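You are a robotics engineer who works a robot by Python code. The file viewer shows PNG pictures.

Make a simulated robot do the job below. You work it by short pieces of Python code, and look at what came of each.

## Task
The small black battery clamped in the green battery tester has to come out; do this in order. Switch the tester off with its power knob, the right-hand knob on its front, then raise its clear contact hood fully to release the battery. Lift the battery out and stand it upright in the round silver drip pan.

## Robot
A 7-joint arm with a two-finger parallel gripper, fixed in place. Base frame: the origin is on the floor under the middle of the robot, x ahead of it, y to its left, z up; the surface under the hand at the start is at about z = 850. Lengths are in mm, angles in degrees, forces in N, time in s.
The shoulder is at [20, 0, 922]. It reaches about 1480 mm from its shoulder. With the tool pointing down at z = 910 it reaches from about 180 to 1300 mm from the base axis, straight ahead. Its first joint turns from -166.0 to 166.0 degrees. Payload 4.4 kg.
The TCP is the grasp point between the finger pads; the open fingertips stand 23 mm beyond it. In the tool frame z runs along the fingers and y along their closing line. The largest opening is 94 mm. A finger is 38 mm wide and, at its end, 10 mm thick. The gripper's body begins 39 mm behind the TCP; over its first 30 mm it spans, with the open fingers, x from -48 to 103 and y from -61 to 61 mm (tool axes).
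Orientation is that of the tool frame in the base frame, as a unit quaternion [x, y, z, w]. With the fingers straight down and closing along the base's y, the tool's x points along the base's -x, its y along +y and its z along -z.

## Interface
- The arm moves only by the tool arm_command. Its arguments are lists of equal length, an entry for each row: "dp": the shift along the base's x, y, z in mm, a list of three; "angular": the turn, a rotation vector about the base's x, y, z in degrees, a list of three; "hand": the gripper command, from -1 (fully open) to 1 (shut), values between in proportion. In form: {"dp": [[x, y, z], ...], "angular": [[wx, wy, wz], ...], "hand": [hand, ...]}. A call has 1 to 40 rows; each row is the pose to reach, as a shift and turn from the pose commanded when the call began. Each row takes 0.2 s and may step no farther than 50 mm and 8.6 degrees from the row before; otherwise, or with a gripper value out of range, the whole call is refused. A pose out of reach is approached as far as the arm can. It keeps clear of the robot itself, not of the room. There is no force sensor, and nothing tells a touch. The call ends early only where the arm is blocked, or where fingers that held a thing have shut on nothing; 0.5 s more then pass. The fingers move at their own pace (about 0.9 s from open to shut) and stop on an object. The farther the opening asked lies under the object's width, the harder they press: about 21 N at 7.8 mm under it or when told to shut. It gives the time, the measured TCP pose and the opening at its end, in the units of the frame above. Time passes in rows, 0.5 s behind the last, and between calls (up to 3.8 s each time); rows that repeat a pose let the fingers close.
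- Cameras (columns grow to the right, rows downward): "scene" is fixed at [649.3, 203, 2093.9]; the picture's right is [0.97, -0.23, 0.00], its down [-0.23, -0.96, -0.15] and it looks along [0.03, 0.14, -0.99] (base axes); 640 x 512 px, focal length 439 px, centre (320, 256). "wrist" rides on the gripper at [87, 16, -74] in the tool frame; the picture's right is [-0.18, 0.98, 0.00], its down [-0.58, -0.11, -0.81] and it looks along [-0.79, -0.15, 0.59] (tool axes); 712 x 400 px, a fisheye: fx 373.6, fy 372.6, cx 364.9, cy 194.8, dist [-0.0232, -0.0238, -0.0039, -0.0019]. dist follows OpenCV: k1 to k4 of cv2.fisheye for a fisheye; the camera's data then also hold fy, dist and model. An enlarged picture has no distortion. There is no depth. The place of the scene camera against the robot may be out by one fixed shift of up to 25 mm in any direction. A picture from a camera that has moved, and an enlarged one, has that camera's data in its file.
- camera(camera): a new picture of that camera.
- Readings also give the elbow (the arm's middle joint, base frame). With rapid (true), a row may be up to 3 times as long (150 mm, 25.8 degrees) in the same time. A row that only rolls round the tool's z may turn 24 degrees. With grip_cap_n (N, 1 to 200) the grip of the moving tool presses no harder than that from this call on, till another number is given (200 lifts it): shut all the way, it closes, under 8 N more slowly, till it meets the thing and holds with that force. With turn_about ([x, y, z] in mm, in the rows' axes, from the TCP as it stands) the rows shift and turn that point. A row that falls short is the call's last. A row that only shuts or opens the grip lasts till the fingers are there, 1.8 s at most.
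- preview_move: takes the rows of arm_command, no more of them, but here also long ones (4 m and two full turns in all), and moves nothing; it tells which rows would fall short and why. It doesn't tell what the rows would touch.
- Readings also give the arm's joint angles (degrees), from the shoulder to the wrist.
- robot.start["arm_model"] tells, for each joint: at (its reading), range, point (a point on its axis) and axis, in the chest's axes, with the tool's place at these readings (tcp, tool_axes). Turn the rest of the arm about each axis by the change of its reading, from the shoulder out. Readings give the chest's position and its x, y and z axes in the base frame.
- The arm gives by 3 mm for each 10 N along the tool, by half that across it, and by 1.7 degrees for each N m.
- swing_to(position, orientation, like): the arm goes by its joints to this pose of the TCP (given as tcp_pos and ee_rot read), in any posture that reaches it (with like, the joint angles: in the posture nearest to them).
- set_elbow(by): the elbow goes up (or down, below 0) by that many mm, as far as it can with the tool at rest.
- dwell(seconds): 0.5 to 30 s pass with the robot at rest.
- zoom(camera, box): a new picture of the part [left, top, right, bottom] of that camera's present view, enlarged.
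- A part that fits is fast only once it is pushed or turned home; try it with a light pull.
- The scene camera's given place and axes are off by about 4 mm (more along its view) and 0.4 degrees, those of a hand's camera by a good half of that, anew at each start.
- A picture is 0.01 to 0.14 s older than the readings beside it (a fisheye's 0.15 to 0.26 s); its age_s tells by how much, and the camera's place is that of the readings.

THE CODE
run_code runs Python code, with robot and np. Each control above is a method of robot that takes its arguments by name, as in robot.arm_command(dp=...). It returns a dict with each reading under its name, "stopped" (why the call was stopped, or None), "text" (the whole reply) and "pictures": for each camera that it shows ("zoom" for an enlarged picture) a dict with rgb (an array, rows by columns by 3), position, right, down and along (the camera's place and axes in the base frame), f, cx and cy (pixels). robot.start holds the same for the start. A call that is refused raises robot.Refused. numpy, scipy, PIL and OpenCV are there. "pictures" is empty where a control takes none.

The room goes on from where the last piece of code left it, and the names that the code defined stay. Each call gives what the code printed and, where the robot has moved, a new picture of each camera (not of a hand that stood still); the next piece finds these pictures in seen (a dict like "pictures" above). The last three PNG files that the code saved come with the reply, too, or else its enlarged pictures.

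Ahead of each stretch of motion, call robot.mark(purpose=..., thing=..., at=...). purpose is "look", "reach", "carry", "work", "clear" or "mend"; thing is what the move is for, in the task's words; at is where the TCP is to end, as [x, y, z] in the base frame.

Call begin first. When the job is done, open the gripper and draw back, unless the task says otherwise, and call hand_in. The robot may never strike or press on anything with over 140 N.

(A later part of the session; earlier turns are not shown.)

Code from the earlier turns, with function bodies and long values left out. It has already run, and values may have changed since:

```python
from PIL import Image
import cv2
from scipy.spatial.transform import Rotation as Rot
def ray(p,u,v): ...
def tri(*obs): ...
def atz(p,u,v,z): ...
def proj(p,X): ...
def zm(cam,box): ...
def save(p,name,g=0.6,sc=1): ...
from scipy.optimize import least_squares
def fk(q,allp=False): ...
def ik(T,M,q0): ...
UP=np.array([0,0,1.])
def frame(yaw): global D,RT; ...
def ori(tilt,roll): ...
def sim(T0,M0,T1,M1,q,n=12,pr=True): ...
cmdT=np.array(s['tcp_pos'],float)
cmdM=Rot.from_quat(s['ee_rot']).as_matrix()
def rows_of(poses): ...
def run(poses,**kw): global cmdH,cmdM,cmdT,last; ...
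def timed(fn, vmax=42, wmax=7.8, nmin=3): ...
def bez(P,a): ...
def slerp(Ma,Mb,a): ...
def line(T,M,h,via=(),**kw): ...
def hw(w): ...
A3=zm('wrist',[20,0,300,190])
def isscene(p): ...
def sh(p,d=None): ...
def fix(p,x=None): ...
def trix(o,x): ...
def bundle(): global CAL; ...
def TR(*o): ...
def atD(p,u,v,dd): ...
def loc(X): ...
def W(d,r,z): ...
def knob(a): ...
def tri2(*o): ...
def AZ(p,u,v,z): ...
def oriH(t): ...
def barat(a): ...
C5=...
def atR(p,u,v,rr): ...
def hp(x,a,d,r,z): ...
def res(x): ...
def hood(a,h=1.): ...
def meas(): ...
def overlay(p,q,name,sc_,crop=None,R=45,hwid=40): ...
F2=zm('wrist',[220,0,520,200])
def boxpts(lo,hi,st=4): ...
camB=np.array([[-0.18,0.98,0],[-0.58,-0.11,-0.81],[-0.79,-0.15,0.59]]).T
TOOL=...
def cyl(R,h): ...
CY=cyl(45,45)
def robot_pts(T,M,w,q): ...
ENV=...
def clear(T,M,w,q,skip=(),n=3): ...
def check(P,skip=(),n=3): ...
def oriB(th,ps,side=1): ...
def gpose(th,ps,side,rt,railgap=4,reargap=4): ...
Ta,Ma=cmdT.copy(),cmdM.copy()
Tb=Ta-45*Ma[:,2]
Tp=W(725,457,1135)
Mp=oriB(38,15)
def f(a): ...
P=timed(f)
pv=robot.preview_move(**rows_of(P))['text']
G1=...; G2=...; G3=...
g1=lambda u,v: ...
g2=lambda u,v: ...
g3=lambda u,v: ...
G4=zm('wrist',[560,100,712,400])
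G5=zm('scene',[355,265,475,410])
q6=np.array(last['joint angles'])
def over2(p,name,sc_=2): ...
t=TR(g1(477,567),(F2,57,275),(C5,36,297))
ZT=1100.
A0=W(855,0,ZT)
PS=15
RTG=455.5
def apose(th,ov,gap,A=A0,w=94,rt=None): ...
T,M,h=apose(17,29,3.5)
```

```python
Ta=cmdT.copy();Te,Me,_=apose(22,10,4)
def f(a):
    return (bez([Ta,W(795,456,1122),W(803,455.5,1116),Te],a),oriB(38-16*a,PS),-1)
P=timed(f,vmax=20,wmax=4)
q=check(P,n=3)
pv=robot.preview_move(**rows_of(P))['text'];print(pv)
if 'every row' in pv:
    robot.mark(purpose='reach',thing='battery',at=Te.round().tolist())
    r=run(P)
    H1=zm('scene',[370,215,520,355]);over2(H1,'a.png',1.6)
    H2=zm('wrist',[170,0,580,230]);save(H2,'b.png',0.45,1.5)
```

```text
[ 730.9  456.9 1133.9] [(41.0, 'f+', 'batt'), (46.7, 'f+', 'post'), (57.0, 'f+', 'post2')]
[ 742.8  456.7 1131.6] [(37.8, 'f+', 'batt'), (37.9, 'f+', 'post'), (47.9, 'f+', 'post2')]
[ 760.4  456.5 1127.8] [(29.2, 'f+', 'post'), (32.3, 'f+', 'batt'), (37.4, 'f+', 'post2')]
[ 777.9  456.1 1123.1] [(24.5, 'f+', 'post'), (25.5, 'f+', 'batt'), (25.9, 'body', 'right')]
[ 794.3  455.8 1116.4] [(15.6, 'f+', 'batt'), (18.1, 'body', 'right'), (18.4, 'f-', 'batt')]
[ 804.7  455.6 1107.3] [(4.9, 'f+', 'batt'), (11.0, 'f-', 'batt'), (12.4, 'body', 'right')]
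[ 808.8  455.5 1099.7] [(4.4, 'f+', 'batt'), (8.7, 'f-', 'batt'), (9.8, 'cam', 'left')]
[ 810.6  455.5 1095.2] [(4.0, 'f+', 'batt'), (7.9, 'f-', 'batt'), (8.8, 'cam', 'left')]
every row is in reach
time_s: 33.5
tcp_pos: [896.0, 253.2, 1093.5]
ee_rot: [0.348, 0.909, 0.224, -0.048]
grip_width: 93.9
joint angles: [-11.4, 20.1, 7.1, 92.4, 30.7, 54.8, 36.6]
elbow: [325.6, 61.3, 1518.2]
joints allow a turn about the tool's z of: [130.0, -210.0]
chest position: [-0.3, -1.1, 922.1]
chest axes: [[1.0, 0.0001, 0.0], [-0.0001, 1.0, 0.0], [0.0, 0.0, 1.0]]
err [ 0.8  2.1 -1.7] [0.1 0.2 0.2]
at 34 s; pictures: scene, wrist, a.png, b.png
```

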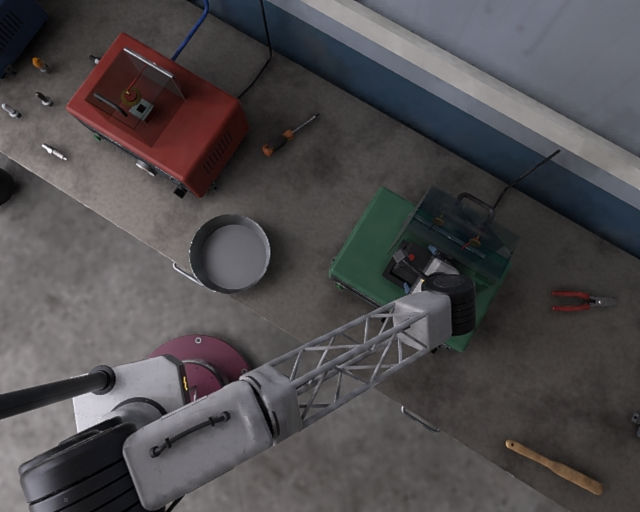

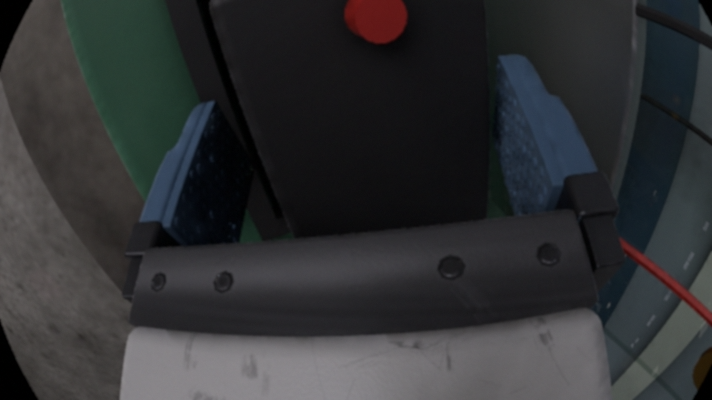

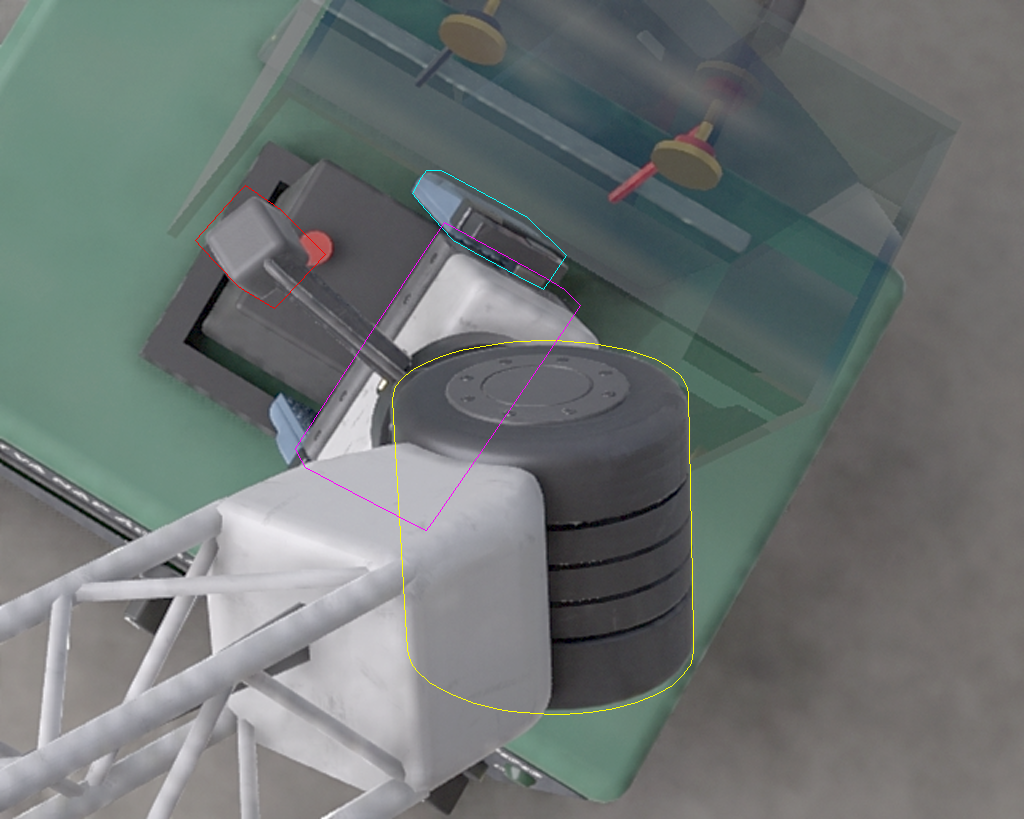

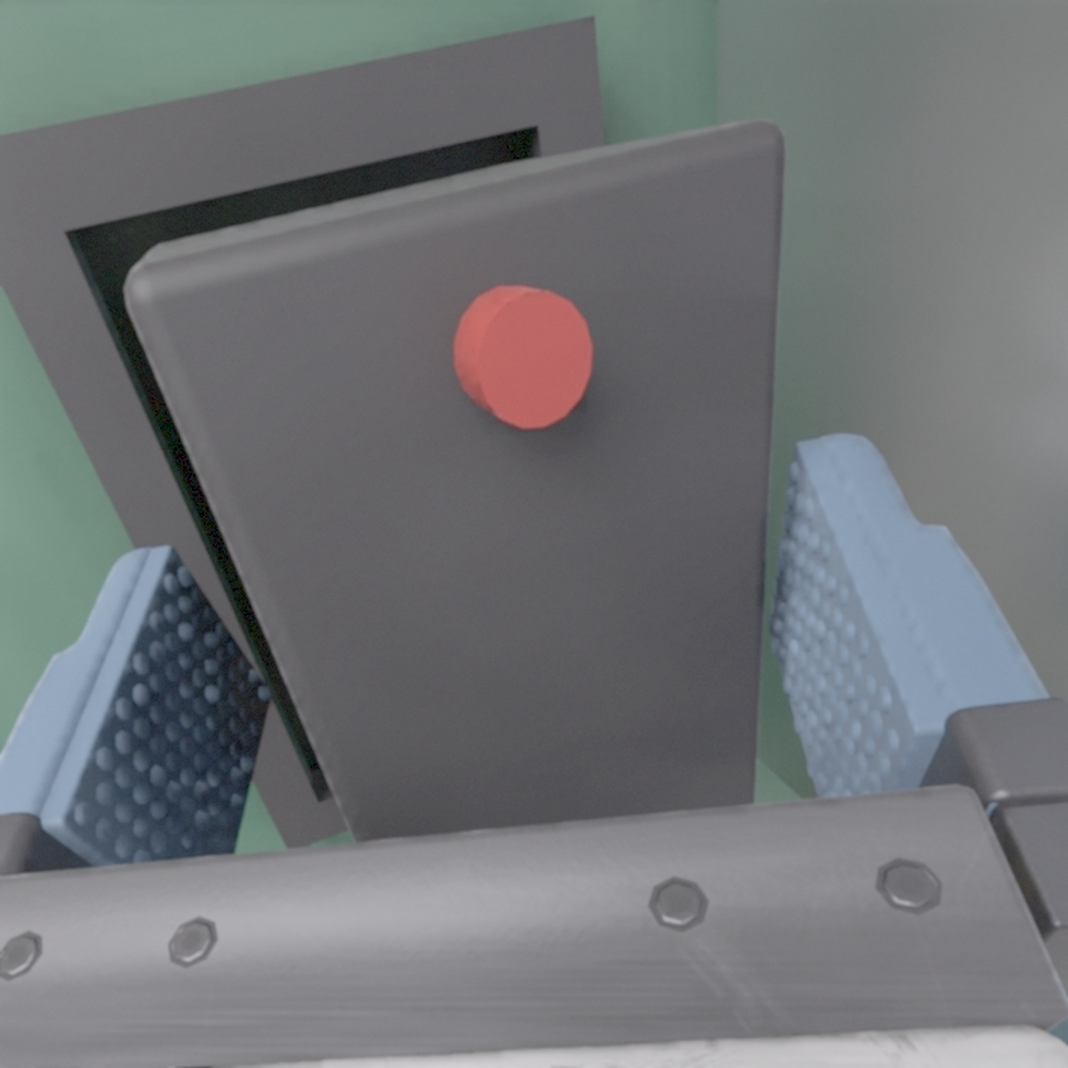

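```python
Tm=np.array(last['tcp_pos']);Mm=Rot.from_quat(last['ee_rot']).as_matrix()
Wf=fix(seen['wrist']);Bw=np.c_[Wf['right'],Wf['down'],Wf['along']]
print((Mm.T@Bw).round(3),Mm.T@(Wf['position']-Tm))
CAMB=Mm.T@Bw
def tcam(z,wide,T,M,c):
    # picture z re-based on tool pose T,M with the lens at c (tool frame)
    p=dict(z);Bz=np.c_[z['right'],z['down'],z['along']];B0=np.c_[wide['right'],wide['down'],wide['along']]
    B=M@CAMB@B0.T@Bz;p['right'],p['down'],p['along']=B.T;p['position']=T+M@c;return p
fp=[([19,47.8,23],(796,442)),([19,-47.8,23],(171,545))]
def res(c):
    p=tcam(H2,seen['wrist'],cmdT,cmdM,c)
    return np.r_[np.concatenate([proj(p,cmdT+cmdM@X)-np.array(uv)/1.5 for X,uv in fp]),0.8*(c-[87.5,16.5,-74])]
f=least_squares(res,[87,16,-74.]);CC=f.x;print(CC,f.fun.round(1))
p=tcam(H2,seen['wrist'],cmdT,cmdM,CC)
for z in (1096,1098,1100,1102):
    a=[loc(atz(p,u/1.5,v/1.5,z)) for u,v in [(138,350),(300,700),(782,200),(762,600),(450,185)]]
    print(z,[x[0] for x in a[:4]],'w',round((a[2][0]+a[3][0]-a[0][0]-a[1][0])/2,1),'left',a[4][1])
print('post',loc(tri((p,535/1.5,358/1.5),(fix(G1),285/1.6,452/1.6))[0]),loc(tri((p,535/1.5,358/1.5),(fix(G3),252/1.3,531/1.3))[0]))
print('scene width',AZ(*g1(420,438),1100),AZ(*g1(240,584),1016),AZ(*g1(250,543),1099))
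# hood edge from this side
H3=zm('wrist',[600,150,712,400]);save(H3,'c.png',0.8,1.3)
H4=zm('scene',[425,245,505,310]);save(H4,'a.png',0.5,1.5)
```

```text
[[-0.18  -0.575 -0.798]
 [ 0.984 -0.104 -0.147]
 [ 0.002 -0.811  0.585]] [ 87.95286769  15.87326586 -74.5888349 ]
[ 85.79788933  17.61241131 -73.82399436] [ 0.2  1.5  0.  -1.5 -1.4  0.9  0.1]
1096 [np.float64(783.1), np.float64(784.6), np.float64(857.9), np.float64(857.9)] w 74.0 left 394.0
1098 [np.float64(783.3), np.float64(784.7), np.float64(856.4), np.float64(856.4)] w 72.4 left 393.9
1100 [np.float64(783.5), np.float64(784.9), np.float64(855.0), np.float64(855.0)] w 70.8 left 393.9
1102 [np.float64(783.7), np.float64(785.1), np.float64(853.6), np.float64(853.6)] w 69.2 left 393.9
post [ 818.5  407.1 1115.6] [ 820.7  408.  1107.6]
scene width [ 855.   449.8 1100. ] [ 783.8  428.2 1016. ] [ 784.9  414.5 1099. ]
at 34 s; pictures: c.png, a.png
```

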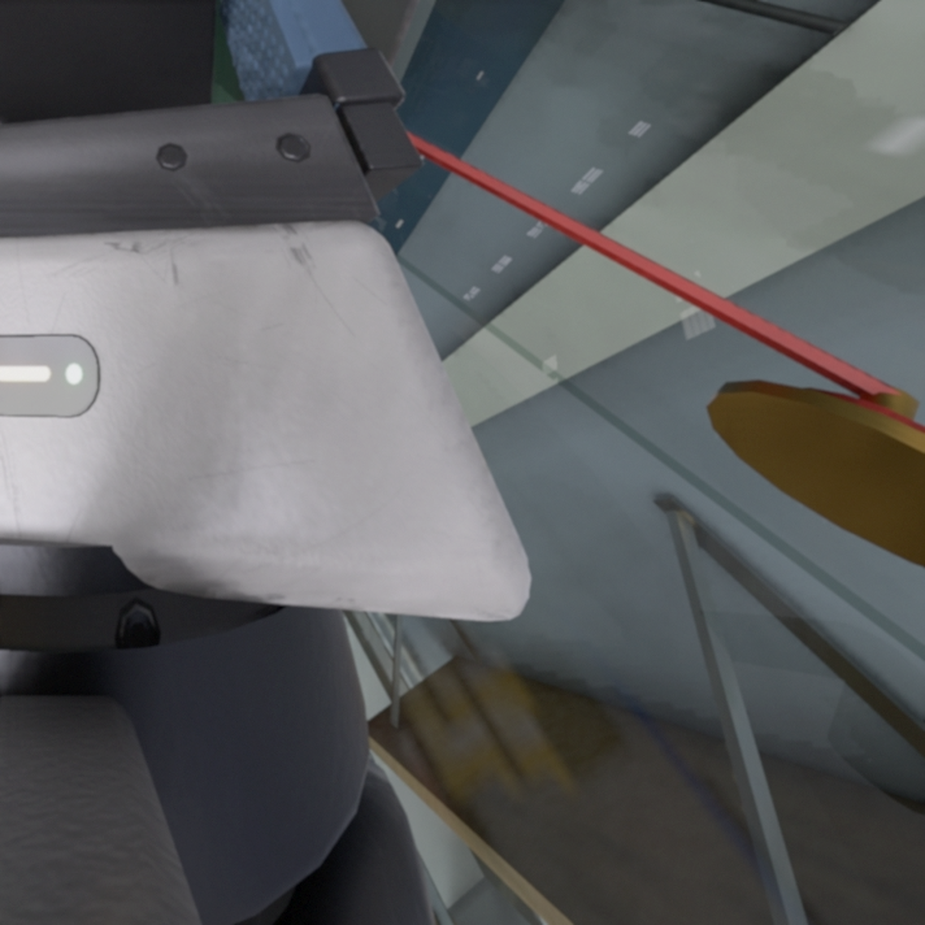

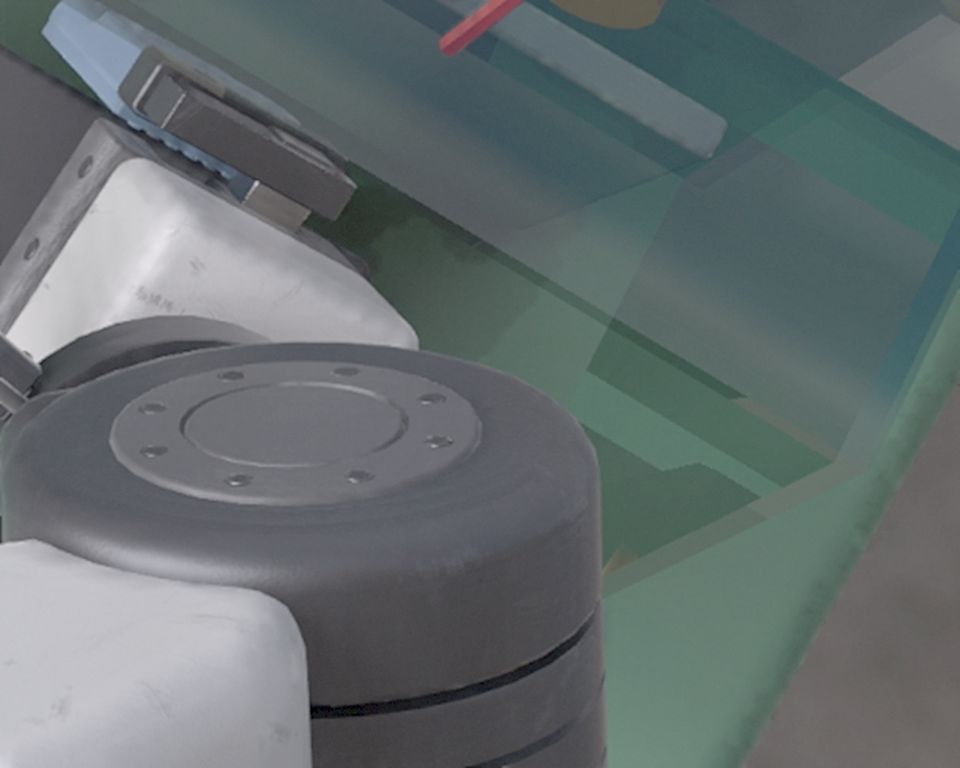

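```python
ENV['front']=([741.5,354.5,1021],[745.5,544.7,1131],1)
PV=W(783.5,0,1015)
def Aat(b): return PV+Rot.from_rotvec(RT*np.radians(b)).apply(W(70.5,0,85.3))
Ta=cmdT.copy()
Pin=timed(lambda a:apose(22-6*a,10+20*a,4-0.7*a),vmax=8,wmax=3)
Ptip=[apose(16+5.5*a**0.8,30,0,Aat(14*a)) for a in (0,0.2,0.45,0.7,0.9,1)]
Pg=apose(22.5,32,0,Aat(22.5),w=70)
check(Pin,n=5);print();check(Ptip+[Pg],skip=('batt','post','post2'),n=4)
```

```text
[ 811.2  455.5 1093.6] [(3.9, 'f+', 'batt'), (7.7, 'f-', 'batt'), (8.5, 'cam', 'left'), (12.5, 'body', 'right'), (13.5, 'wrist', 'front')]
[ 812.5  455.5 1090.4] [(3.8, 'f+', 'batt'), (7.4, 'f-', 'batt'), (7.7, 'cam', 'left'), (10.2, 'wrist', 'front'), (12.3, 'rail', 'batt')]
[ 814.   455.5 1085.5] [(3.5, 'f+', 'batt'), (6.4, 'wrist', 'front'), (6.5, 'cam', 'left'), (7.3, 'f-', 'batt'), (8.0, 'rail', 'batt')]
[ 814.8  455.5 1082.2] [(3.4, 'f+', 'batt'), (4.2, 'wrist', 'front'), (5.1, 'rail', 'batt'), (5.7, 'rail', 'post'), (5.8, 'cam', 'left')]
[ 815.1  455.5 1080.5] [(3.3, 'f+', 'batt'), (3.8, 'rail', 'batt'), (3.9, 'rail', 'post'), (3.9, 'wrist', 'front'), (5.7, 'cam', 'left')]

[ 811.   455.5 1079.9] [(6.4, 'cam', 'left'), (6.7, 'wrist', 'front'), (9.2, 'f-', 'frame'), (9.8, 'wrist', 'right')]
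[ 807.3  455.5 1082.1] [(7.6, 'cam', 'left'), (11.0, 'f-', 'frame'), (12.3, 'wrist', 'front'), (12.5, 'body', 'right')]
[ 802.3  455.5 1084.9] [(9.1, 'cam', 'left'), (12.5, 'body', 'right'), (13.9, 'f-', 'frame'), (18.5, 'wrist', 'front')]
[ 797.   455.5 1087.6] [(10.7, 'cam', 'left'), (12.5, 'body', 'right'), (17.0, 'f-', 'frame'), (25.3, 'wrist', 'front')]
[ 792.6  455.5 1089.5] [(12.8, 'body', 'right'), (14.3, 'cam', 'left'), (19.6, 'f-', 'frame'), (28.5, 'f-', 'tester')]
[ 790.4  455.5 1090.4] [(13.7, 'body', 'right'), (16.8, 'cam', 'left'), (20.9, 'f-', 'frame'), (29.0, 'f-', 'tester')]
[ 787.4  455.5 1098.4] [(16.3, 'body', 'right'), (21.9, 'cam', 'left'), (28.6, 'f-', 'frame'), (36.1, 'wrist', 'front')]
at 34 s; pictures: none, as the robot has not moved
```

```python
Ptip=[apose(16,30,0,Aat(0))]+[apose(16+b/17,30,0,Aat(b),w=w) for b,w in ((3,94),(6.5,94),(10,90),(13.5,80))]
Tg,Mg,_=apose(17,31,0,Aat(17),w=70.5)
P=Pin+Ptip+[(Tg,Mg,1.),(Tg,Mg,1.)]
check(P[5:],skip=('batt','post','post2'),n=3)
robot.mark(purpose='reach',thing='battery',at=Tg.round().tolist())
r=run(P)
I1=zm('scene',[370,215,520,355]);save(I1,'a.png',0.5,1.6)
I2=zm('wrist',[170,0,580,230]);save(I2,'b.png',0.45,1.5)
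```

```text
[ 811.   455.5 1079.9] [(6.4, 'cam', 'left'), (6.7, 'wrist', 'front'), (9.2, 'f-', 'frame')]
[ 806.5  455.5 1083.3] [(7.2, 'cam', 'left'), (8.4, 'wrist', 'front'), (12.5, 'body', 'right')]
[ 801.   455.5 1087. ] [(8.5, 'cam', 'left'), (10.9, 'wrist', 'front'), (12.5, 'body', 'right')]
[ 797.2  455.5 1090.9] [(9.3, 'cam', 'left'), (12.5, 'body', 'right'), (12.5, 'wrist', 'front')]
[ 796.1  455.5 1095.4] [(9.8, 'cam', 'left'), (11.9, 'wrist', 'front'), (12.5, 'body', 'right')]
[ 794.8  455.5 1098.5] [(10.1, 'cam', 'left'), (12.2, 'wrist', 'front'), (12.5, 'body', 'right')]
[ 794.8  455.5 1098.5] [(10.1, 'cam', 'left'), (12.2, 'wrist', 'front'), (12.5, 'body', 'right')]
time_s: 36.5
tcp_pos: [884.6, 242.0, 1102.4]
ee_rot: [0.358, 0.913, 0.187, -0.063]
grip_width: 73.6
joint angles: [-11.4, 19.7, 6.7, 92.3, 26.1, 58.3, 40.8]
elbow: [320.8, 61.8, 1520.7]
joints allow a turn about the tool's z of: [130.0, -210.0]
chest position: [-0.3, -1.1, 922.1]
chest axes: [[1.0, 0.0, 0.0], [0.0, 1.0, 0.0], [0.0, 0.0, 1.0]]
err [0.5 2.1 3.9] [ 0.2 -0.1 -0.1]
at 37 s; pictures: scene, wrist, a.png, b.png
```

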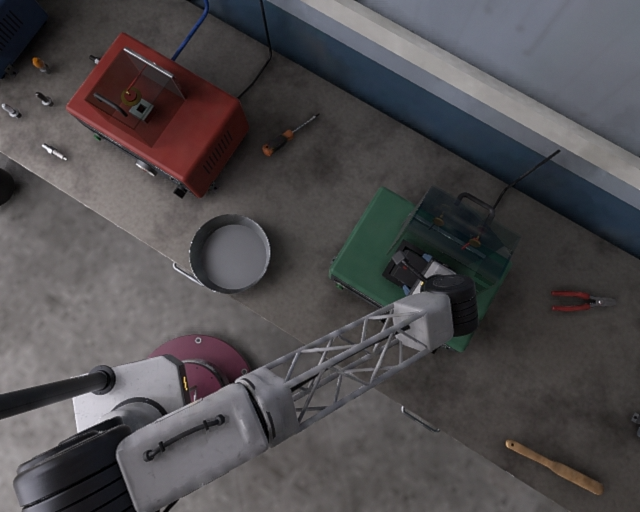

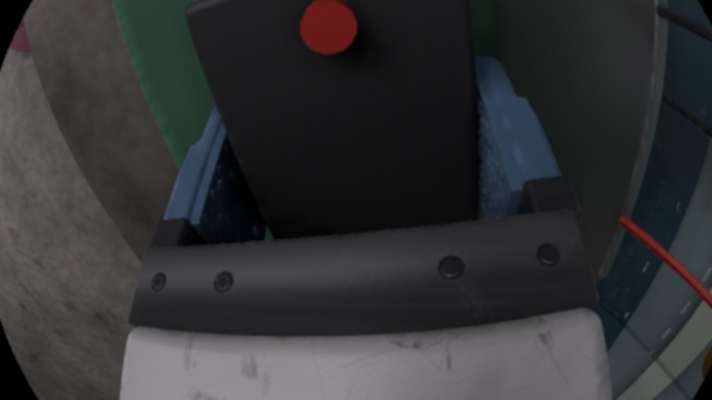

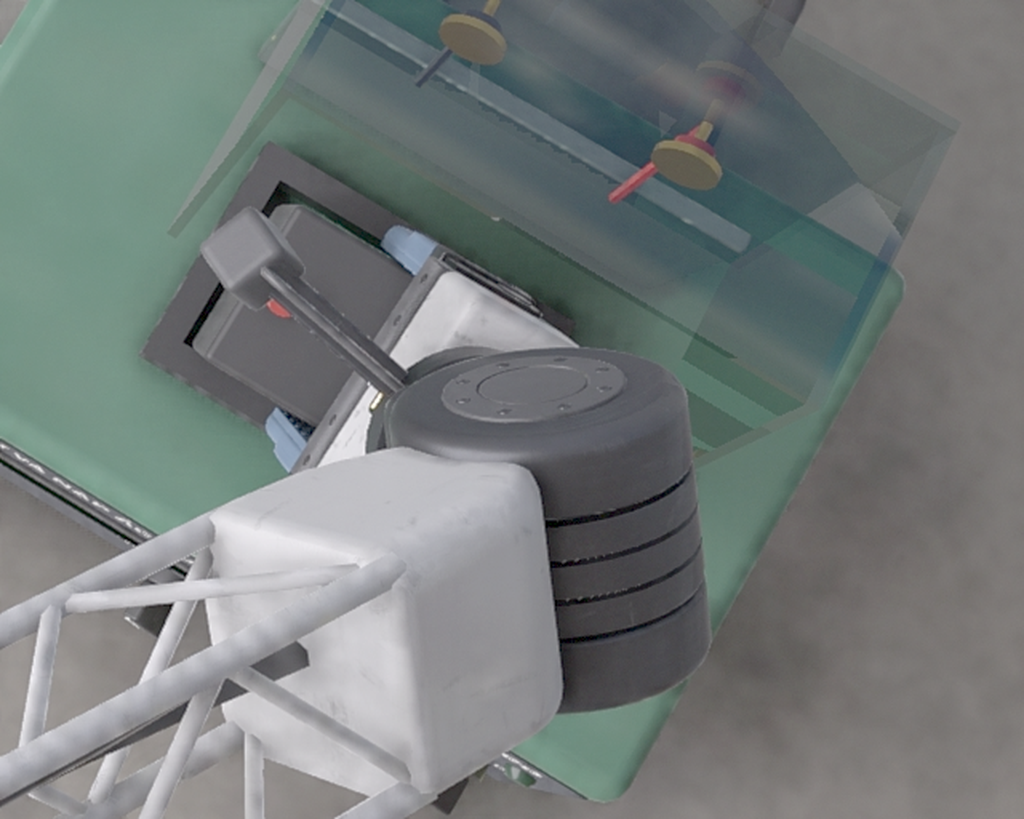

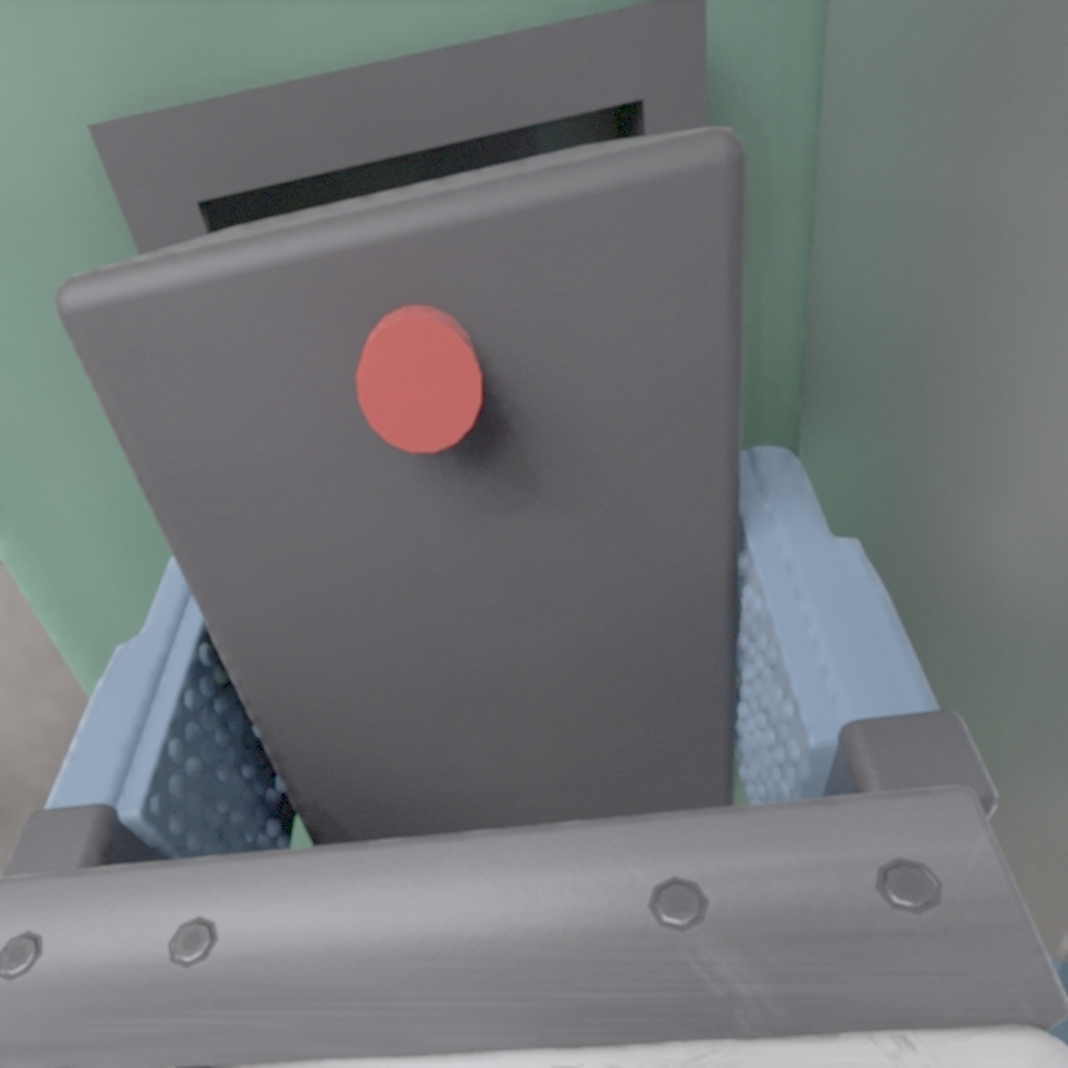

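```python
BW,BL,BH,BR=70.6,112,85.3,2.5
def fitb(pic,wide,front,rear,left,post,x0=None,sc_=1.5):
    # returns battery top centre and axes (a: width, b: length, c: up) in tool frame
    p=tcam(pic,wide,np.zeros(3),np.eye(3),CC)
    R0=oriB(0,PS).T@np.c_[D,RT,UP]
    def pose(x): return x[:3],R0@Rot.from_rotvec(np.radians(x[3:])).as_matrix()
    def res(x):
        t,R=pose(x);o=[]
        for L,pt,ax in ((front,[-BW/2+BR,0,-BR],1),(rear,[BW/2-BR,0,-BR],1),(left,[0,-BL/2+BR,-BR],0)):
            for u,v in L:
                oo,d=ray(p,u/sc_,v/sc_);n=np.cross(d,R[:,ax]);n/=np.linalg.norm(n)
                if n@(R@np.array([pt[0],pt[1],0]))<0:n=-n
                o.append((oo-(t+R@pt))@n-BR)
        oo,d=ray(p,post[0]/sc_,post[1]/sc_);e=t+R@[0,-42.5,7.5]-oo;o+=list(0.5*(e-d*(e@d)))
        return o
    f=least_squares(res,np.zeros(6));t,R=pose(f.x)
    print('fit',f.x.round(1),'res',np.abs(f.fun).max().round(2),'TCP in battery',(R.T@-t).round(1),'tips',[(R.T@(np.array([0,y,23])-t)).round(1) for y in (-last['grip_width']/2,last['grip_width']/2)])
    return t,R
t,R=fitb(I2,seen['wrist'],[(76,350),(173,556),(300,815)],[(745,200),(740,500),(733,790)],[(230,232),(640,141)],(420,384))
Tm=np.array(last['tcp_pos']);Mm=Rot.from_quat(last['ee_rot']).as_matrix()
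def corners(T,M,t,R): return np.array([T+M@(t+R@[a*BW/2,b*BL/2,-BH]) for a in (-1,1) for b in (-1,1)])
print([loc(c) for c in corners(Tm,Mm,t,R)])
```

```text
fit [ 6.9  2.1 -4.  -0.4  6.6 -0.3] res 0.47 TCP in battery [-1.5  5.6 -5.8] tips [array([-35.4,  -0.3, -32.1]), array([ 37.7,   0. , -23.6])]
[array([ 777.7,  392.2, 1018.5]), array([ 778.2,  504.2, 1017.6]), array([ 847.1,  392. , 1031.5]), array([ 847.6,  504. , 1030.6])]
at 37 s; pictures: none, as the robot has not moved
```

```python
def lpose(th,sd,off=0):
    M=oriB(th,PS);M0=oriB(th,0)
    return W(777,RTG,1028.5)+(35.3+off)*M0[:,1]-sd*M0[:,2],M,1.
P=[lpose(17,66,0.3),lpose(17.3,69.5,-1.5),lpose(18.3,74,-1.5),lpose(20,82,0),lpose(22,92,1),lpose(23.5,100,1)]
check(P,skip=('batt','post','post2'),n=3)
robot.mark(purpose='carry',thing='battery',at=P[-1][0].round().tolist())
r=run(P)
J1=zm('scene',[370,215,520,355]);save(J1,'a.png',0.5,1.6)
J2=zm('wrist',[170,0,580,230]);save(J2,'b.png',0.45,1.5)
J3=zm('scene',[170,200,290,305]);save(J3,'c.png',0.8,1.5)
```

```text
[ 791.7  455.5 1102. ] [(11.3, 'cam', 'left'), (12.5, 'body', 'right'), (13.6, 'wrist', 'front')]
[ 788.6  455.5 1104.9] [(12.8, 'body', 'right'), (13.7, 'cam', 'left'), (16.4, 'wrist', 'front')]
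[ 785.9  455.5 1109.4] [(14.8, 'body', 'right'), (17.8, 'cam', 'left'), (20.6, 'wrist', 'front')]
[ 782.1  455.5 1117.6] [(18.5, 'body', 'right'), (24.9, 'cam', 'left'), (27.3, 'wrist', 'front')]
[ 776.2  455.5 1127.4] [(23.2, 'body', 'right'), (35.1, 'cam', 'left'), (37.7, 'wrist', 'front')]
[ 770.4  455.5 1134.7] [(27.0, 'body', 'right'), (43.6, 'cam', 'left'), (43.9, 'rail', 'right')]
time_s: 38.1
tcp_pos: [866.6, 223.9, 1129.0]
ee_rot: [0.349, 0.907, 0.231, -0.042]
grip_width: 69.9
joint angles: [-9.8, 15.9, 7.2, 95.2, 31.2, 55.7, 35.2]
elbow: [285.9, 46.6, 1537.6]
joints allow a turn about the tool's z of: [130.0, -200.0]
chest position: [-0.2, -1.1, 922.1]
chest axes: [[1.0, 0.0, -0.0001], [0.0, 1.0, 0.0], [0.0001, 0.0, 1.0]]
err [-0.3  1.2 -5.7] [-0.4  0.4 -0.2]
at 38 s; pictures: scene, wrist, a.png, b.png, c.png
```

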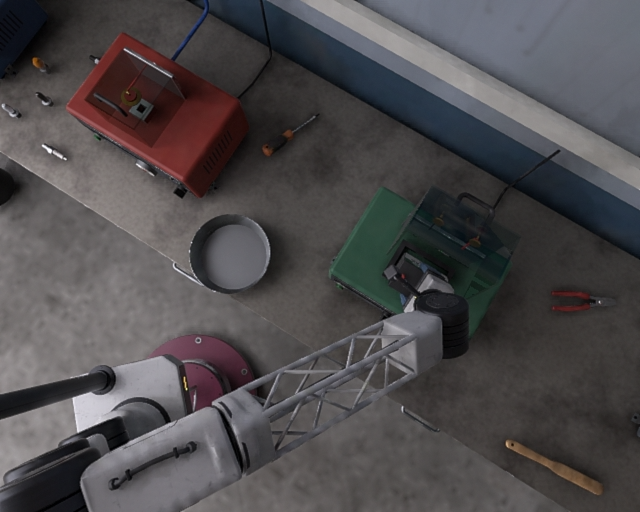

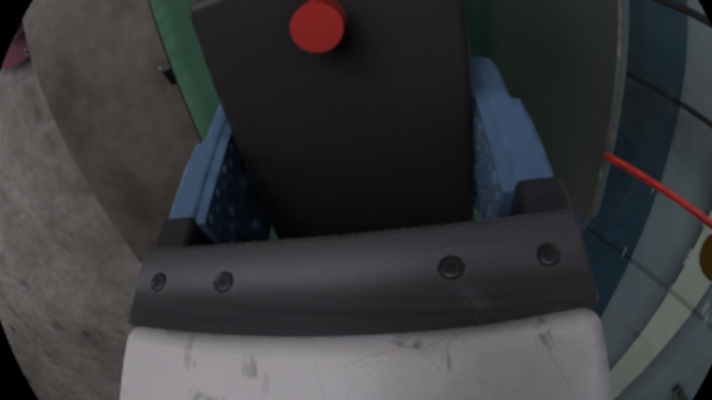

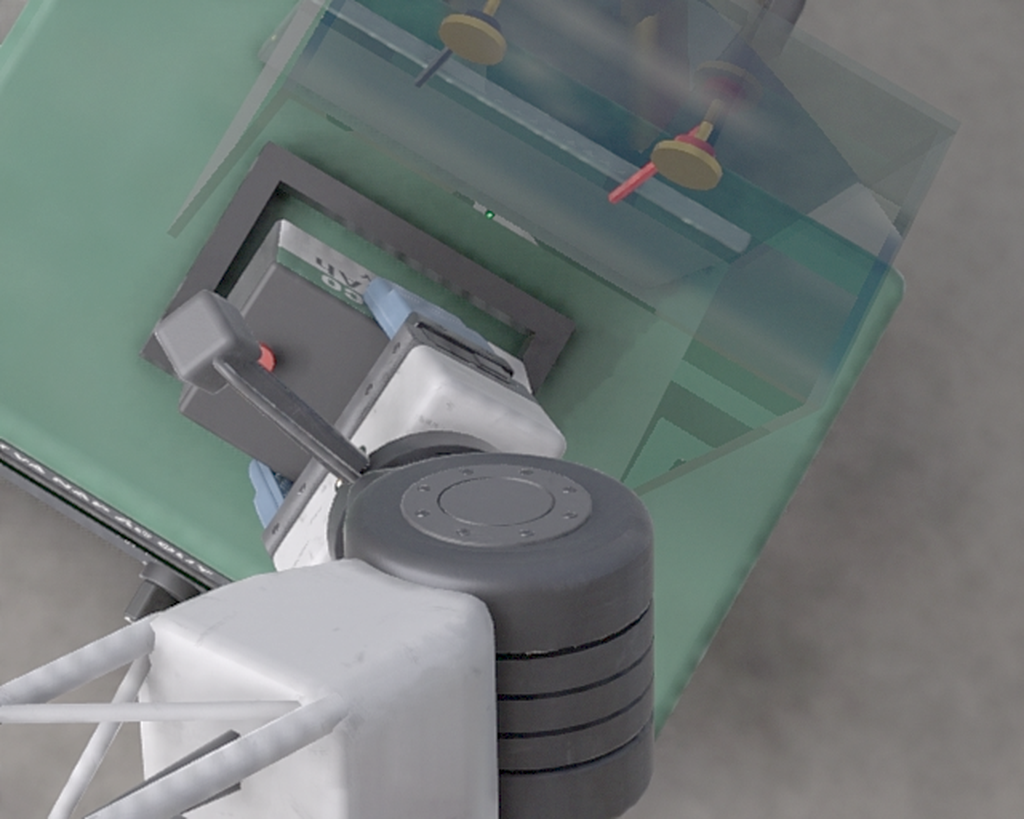

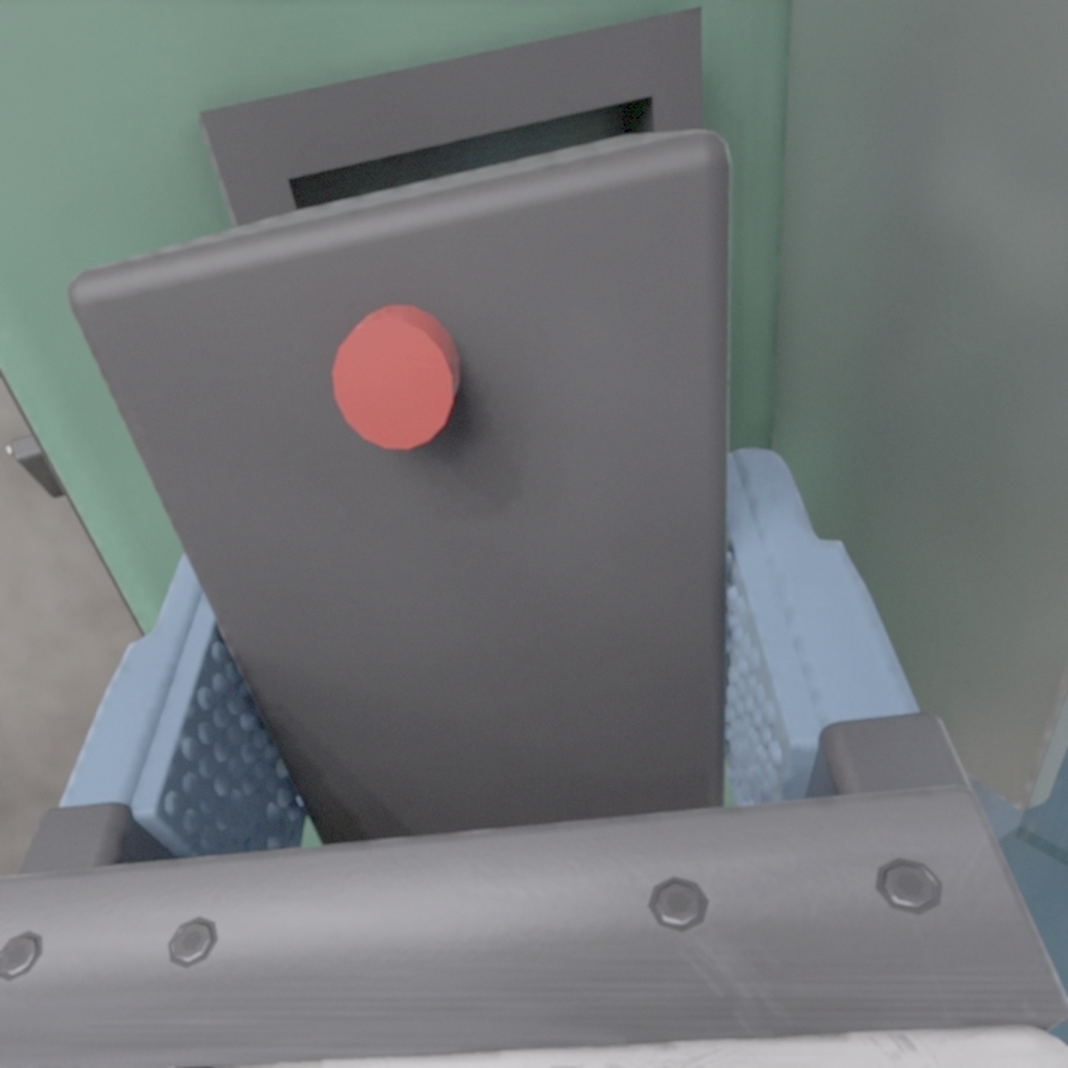

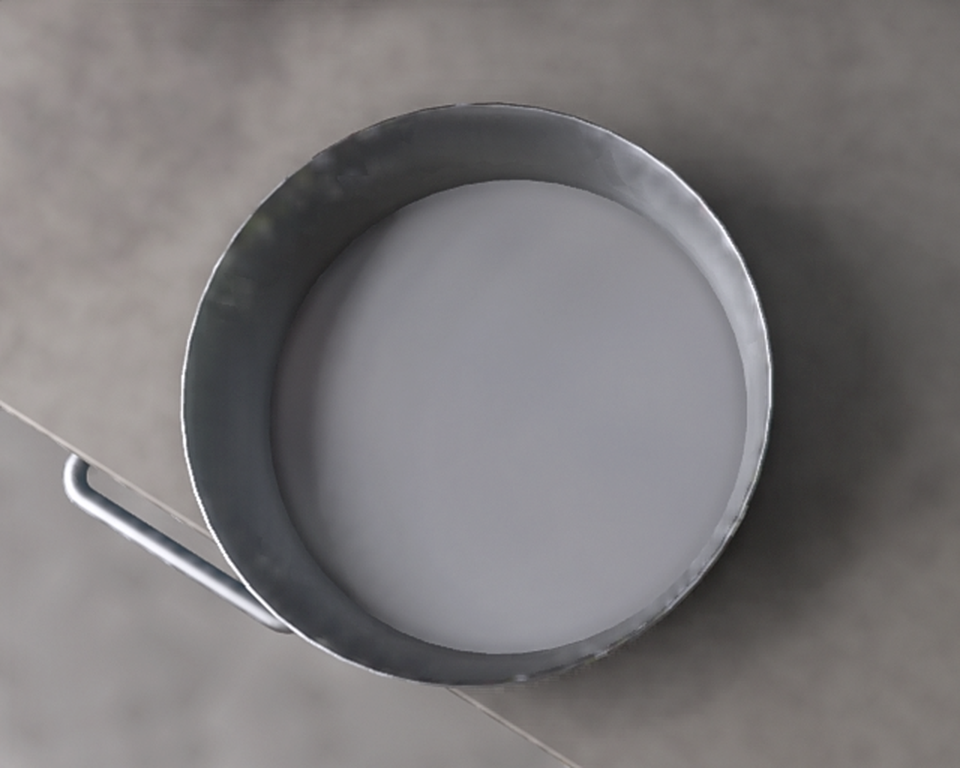

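```python
t,R=fitb(J2,seen['wrist'],[(92,350),(186,553),(310,815)],[(731,200),(727,500),(722,790)],[(230,231),(620,139)],(393,381))
Tm=np.array(last['tcp_pos']);Mm=Rot.from_quat(last['ee_rot']).as_matrix()
print([loc(c) for c in corners(Tm,Mm,t,R)])
Ta,Ma=cmdT.copy(),cmdM.copy()
Me=oriB(0,PS);Te=W(614.6,9.5,978)
from scipy.interpolate import BSpline
def spl(C):
    C=np.array(C);n=len(C);return BSpline(np.r_[[0]*3,np.linspace(0,1,n-2),[1]*3],C,3)
sp=spl([Ta,W(735,455,1150),W(660,430,1150),W(625,200,1125),W(614.6,9.5,1090),W(614.6,9.5,1030),Te])
def f(a):
    u=np.clip((a-0.08)/0.55,0,1);return sp(a),slerp(Ma,Me,u*u*(3-2*u)),1.
P=timed(f,vmax=32,wmax=4)
q=np.array(last['joint angles'])
for T,M,h in P:
    q=ik(T,M,q);c=np.array([loc(x) for x in corners(T,M,t,R)]);print(loc(T),clear(T,M,70,q,('batt','post','post2'),1),c.min(0),c.max(0))
pv=robot.preview_move(**rows_of(P))['text'];print(pv)
if 'every row' in pv:
    robot.mark(purpose='carry',thing='battery',at=W(614.6,9.5,937).round().tolist())
    r=run(P)
    K1=zm('scene',[140,180,300,320]);save(K1,'a.png',0.7,1.5)
    K2=zm('wrist',[170,0,580,230]);save(K2,'b.png',0.55,1.5)
    K3=zm('wrist',[60,0,680,260]);save(K3,'c.png',0.6,1.5)
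```

```text
fit [ 6.3 -0.2 -1.1 -0.7 -0.3 -0.1] res 0.48 TCP in battery [ 0.2  5.9 -2.7] tips [array([-34.9,   0.1, -24.8]), array([ 35. ,   0.3, -25.2])]
[array([ 770.9,  391.8, 1039.6]), array([ 771.3,  503.8, 1038.6]), array([ 835.8,  391.8, 1067.5]), array([ 836.2,  503.8, 1066.6])]
[ 760.5  455.  1138.5] [(33.3, 'body', 'right')] [ 761.   392.1 1048.1] [ 826.4  504.3 1077.8]
[ 740.4  451.8 1144.2] [(51.4, 'body', 'right')] [ 740.9  388.9 1053.8] [ 806.2  501.  1083.4]
[ 711.3  439.7 1148. ] [(63.2, 'f+', 'left')] [ 710.6  376.8 1057.6] [ 776.3  488.9 1086.3]
[ 687.3  418.9 1147.6] [(63.2, 'f+', 'left')] [ 683.   356.1 1057.3] [ 749.7  468.2 1083.4]
[ 670.   392.4 1145.3] [(70.1, 'f+', 'left')] [ 661.3  329.5 1055.3] [ 729.1  441.7 1078.2]
[ 658.1  363.  1142.4] [(79.7, 'f+', 'left')] [ 645.1  300.1 1052.8] [ 713.8  412.3 1072.5]
[ 649.3  332.6 1139.1] [(87.6, 'f+', 'left')] [ 632.2  269.7 1050.2] [ 701.7  381.9 1066.7]
[ 642.6  301.7 1135.6] [(101.2, 'f+', 'left')] [ 621.7  238.8 1047.5] [ 691.7  350.9 1061. ]
[ 637.3  270.5 1131.8] [(97.3, 'f+', 'tester')] [ 612.9  207.6 1044.6] [ 683.3  319.7 1055.4]
[ 632.9  239.2 1127.8] [(93.3, 'f+', 'tester')] [ 605.4  176.3 1041.6] [ 676.1  288.4 1049.7]
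[ 629.2  207.8 1123.5] [(97.6, 'f+', 'tester')] [ 599.   144.9 1038.2] [ 669.8  257.1 1044.1]
[ 626.   176.5 1118.8] [(111.3, 'f+', 'tester')] [ 593.5  113.6 1034.4] [ 664.4  225.7 1038.3]
[ 623.3  145.2 1113.5] [(131.2, 'f+', 'tester')] [ 589.    82.3 1029.8] [ 659.9  194.4 1032.3]
[ 620.9  114.1 1107.2] [(154.7, 'f+', 'tester')] [ 585.7   51.2 1023.8] [ 656.6  163.3 1025.5]
[ 618.8   83.3 1099.1] [(179.7, 'f+', 'tester')] [ 583.6   20.4 1015.7] [ 654.5  132.6 1017.4]
[ 617.    53.6 1087.8] [(194.5, 'body', 'tester')] [ 581.9   -9.3 1004.4] [ 652.7  102.9 1006.1]
[ 615.6   27.8 1069.5] [(206.1, 'body', 'tester')] [580.4 -35.1 986.1] [651.3  77.1 987.8]
[ 614.8   13.5 1041.4] [(207.8, 'body', 'tester')] [579.7 -49.3 958. ] [650.5  62.8 959.8]
[ 614.6    9.9 1009.9] [(202.8, 'body', 'tester')] [579.5 -53.  926.4] [650.3  59.1 928.2]
[614.6   9.5 988.6] [(197.9, 'body', 'tester')] [579.4 -53.4 905.2] [650.3  58.8 906.9]
[614.6   9.5 978. ] [(195.3, 'body', 'tester')] [579.4 -53.4 894.6] [650.3  58.8 896.3]
every row is in reach
time_s: 42.7
tcp_pos: [438.6, 429.9, 976.4]
ee_rot: [0.38, 0.916, 0.052, -0.118]
grip_width: 69.9
joint angles: [-41.4, -0.5, 16.8, 120.7, 21.0, 45.6, 71.3]
elbow: [125.4, 91.3, 1570.8]
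joints allow a turn about the tool's z of: [100.0, -240.0]
chest position: [-0.3, -1.1, 922.1]
chest axes: [[1.0, 0.0, -0.0001], [0.0, 1.0, -0.0001], [0.0001, 0.0001, 1.0]]
err [-2.7  2.  -1.6] [ 0.1 -0.4 -0.1]
at 43 s; pictures: scene, wrist, a.png, b.png, c.png
```

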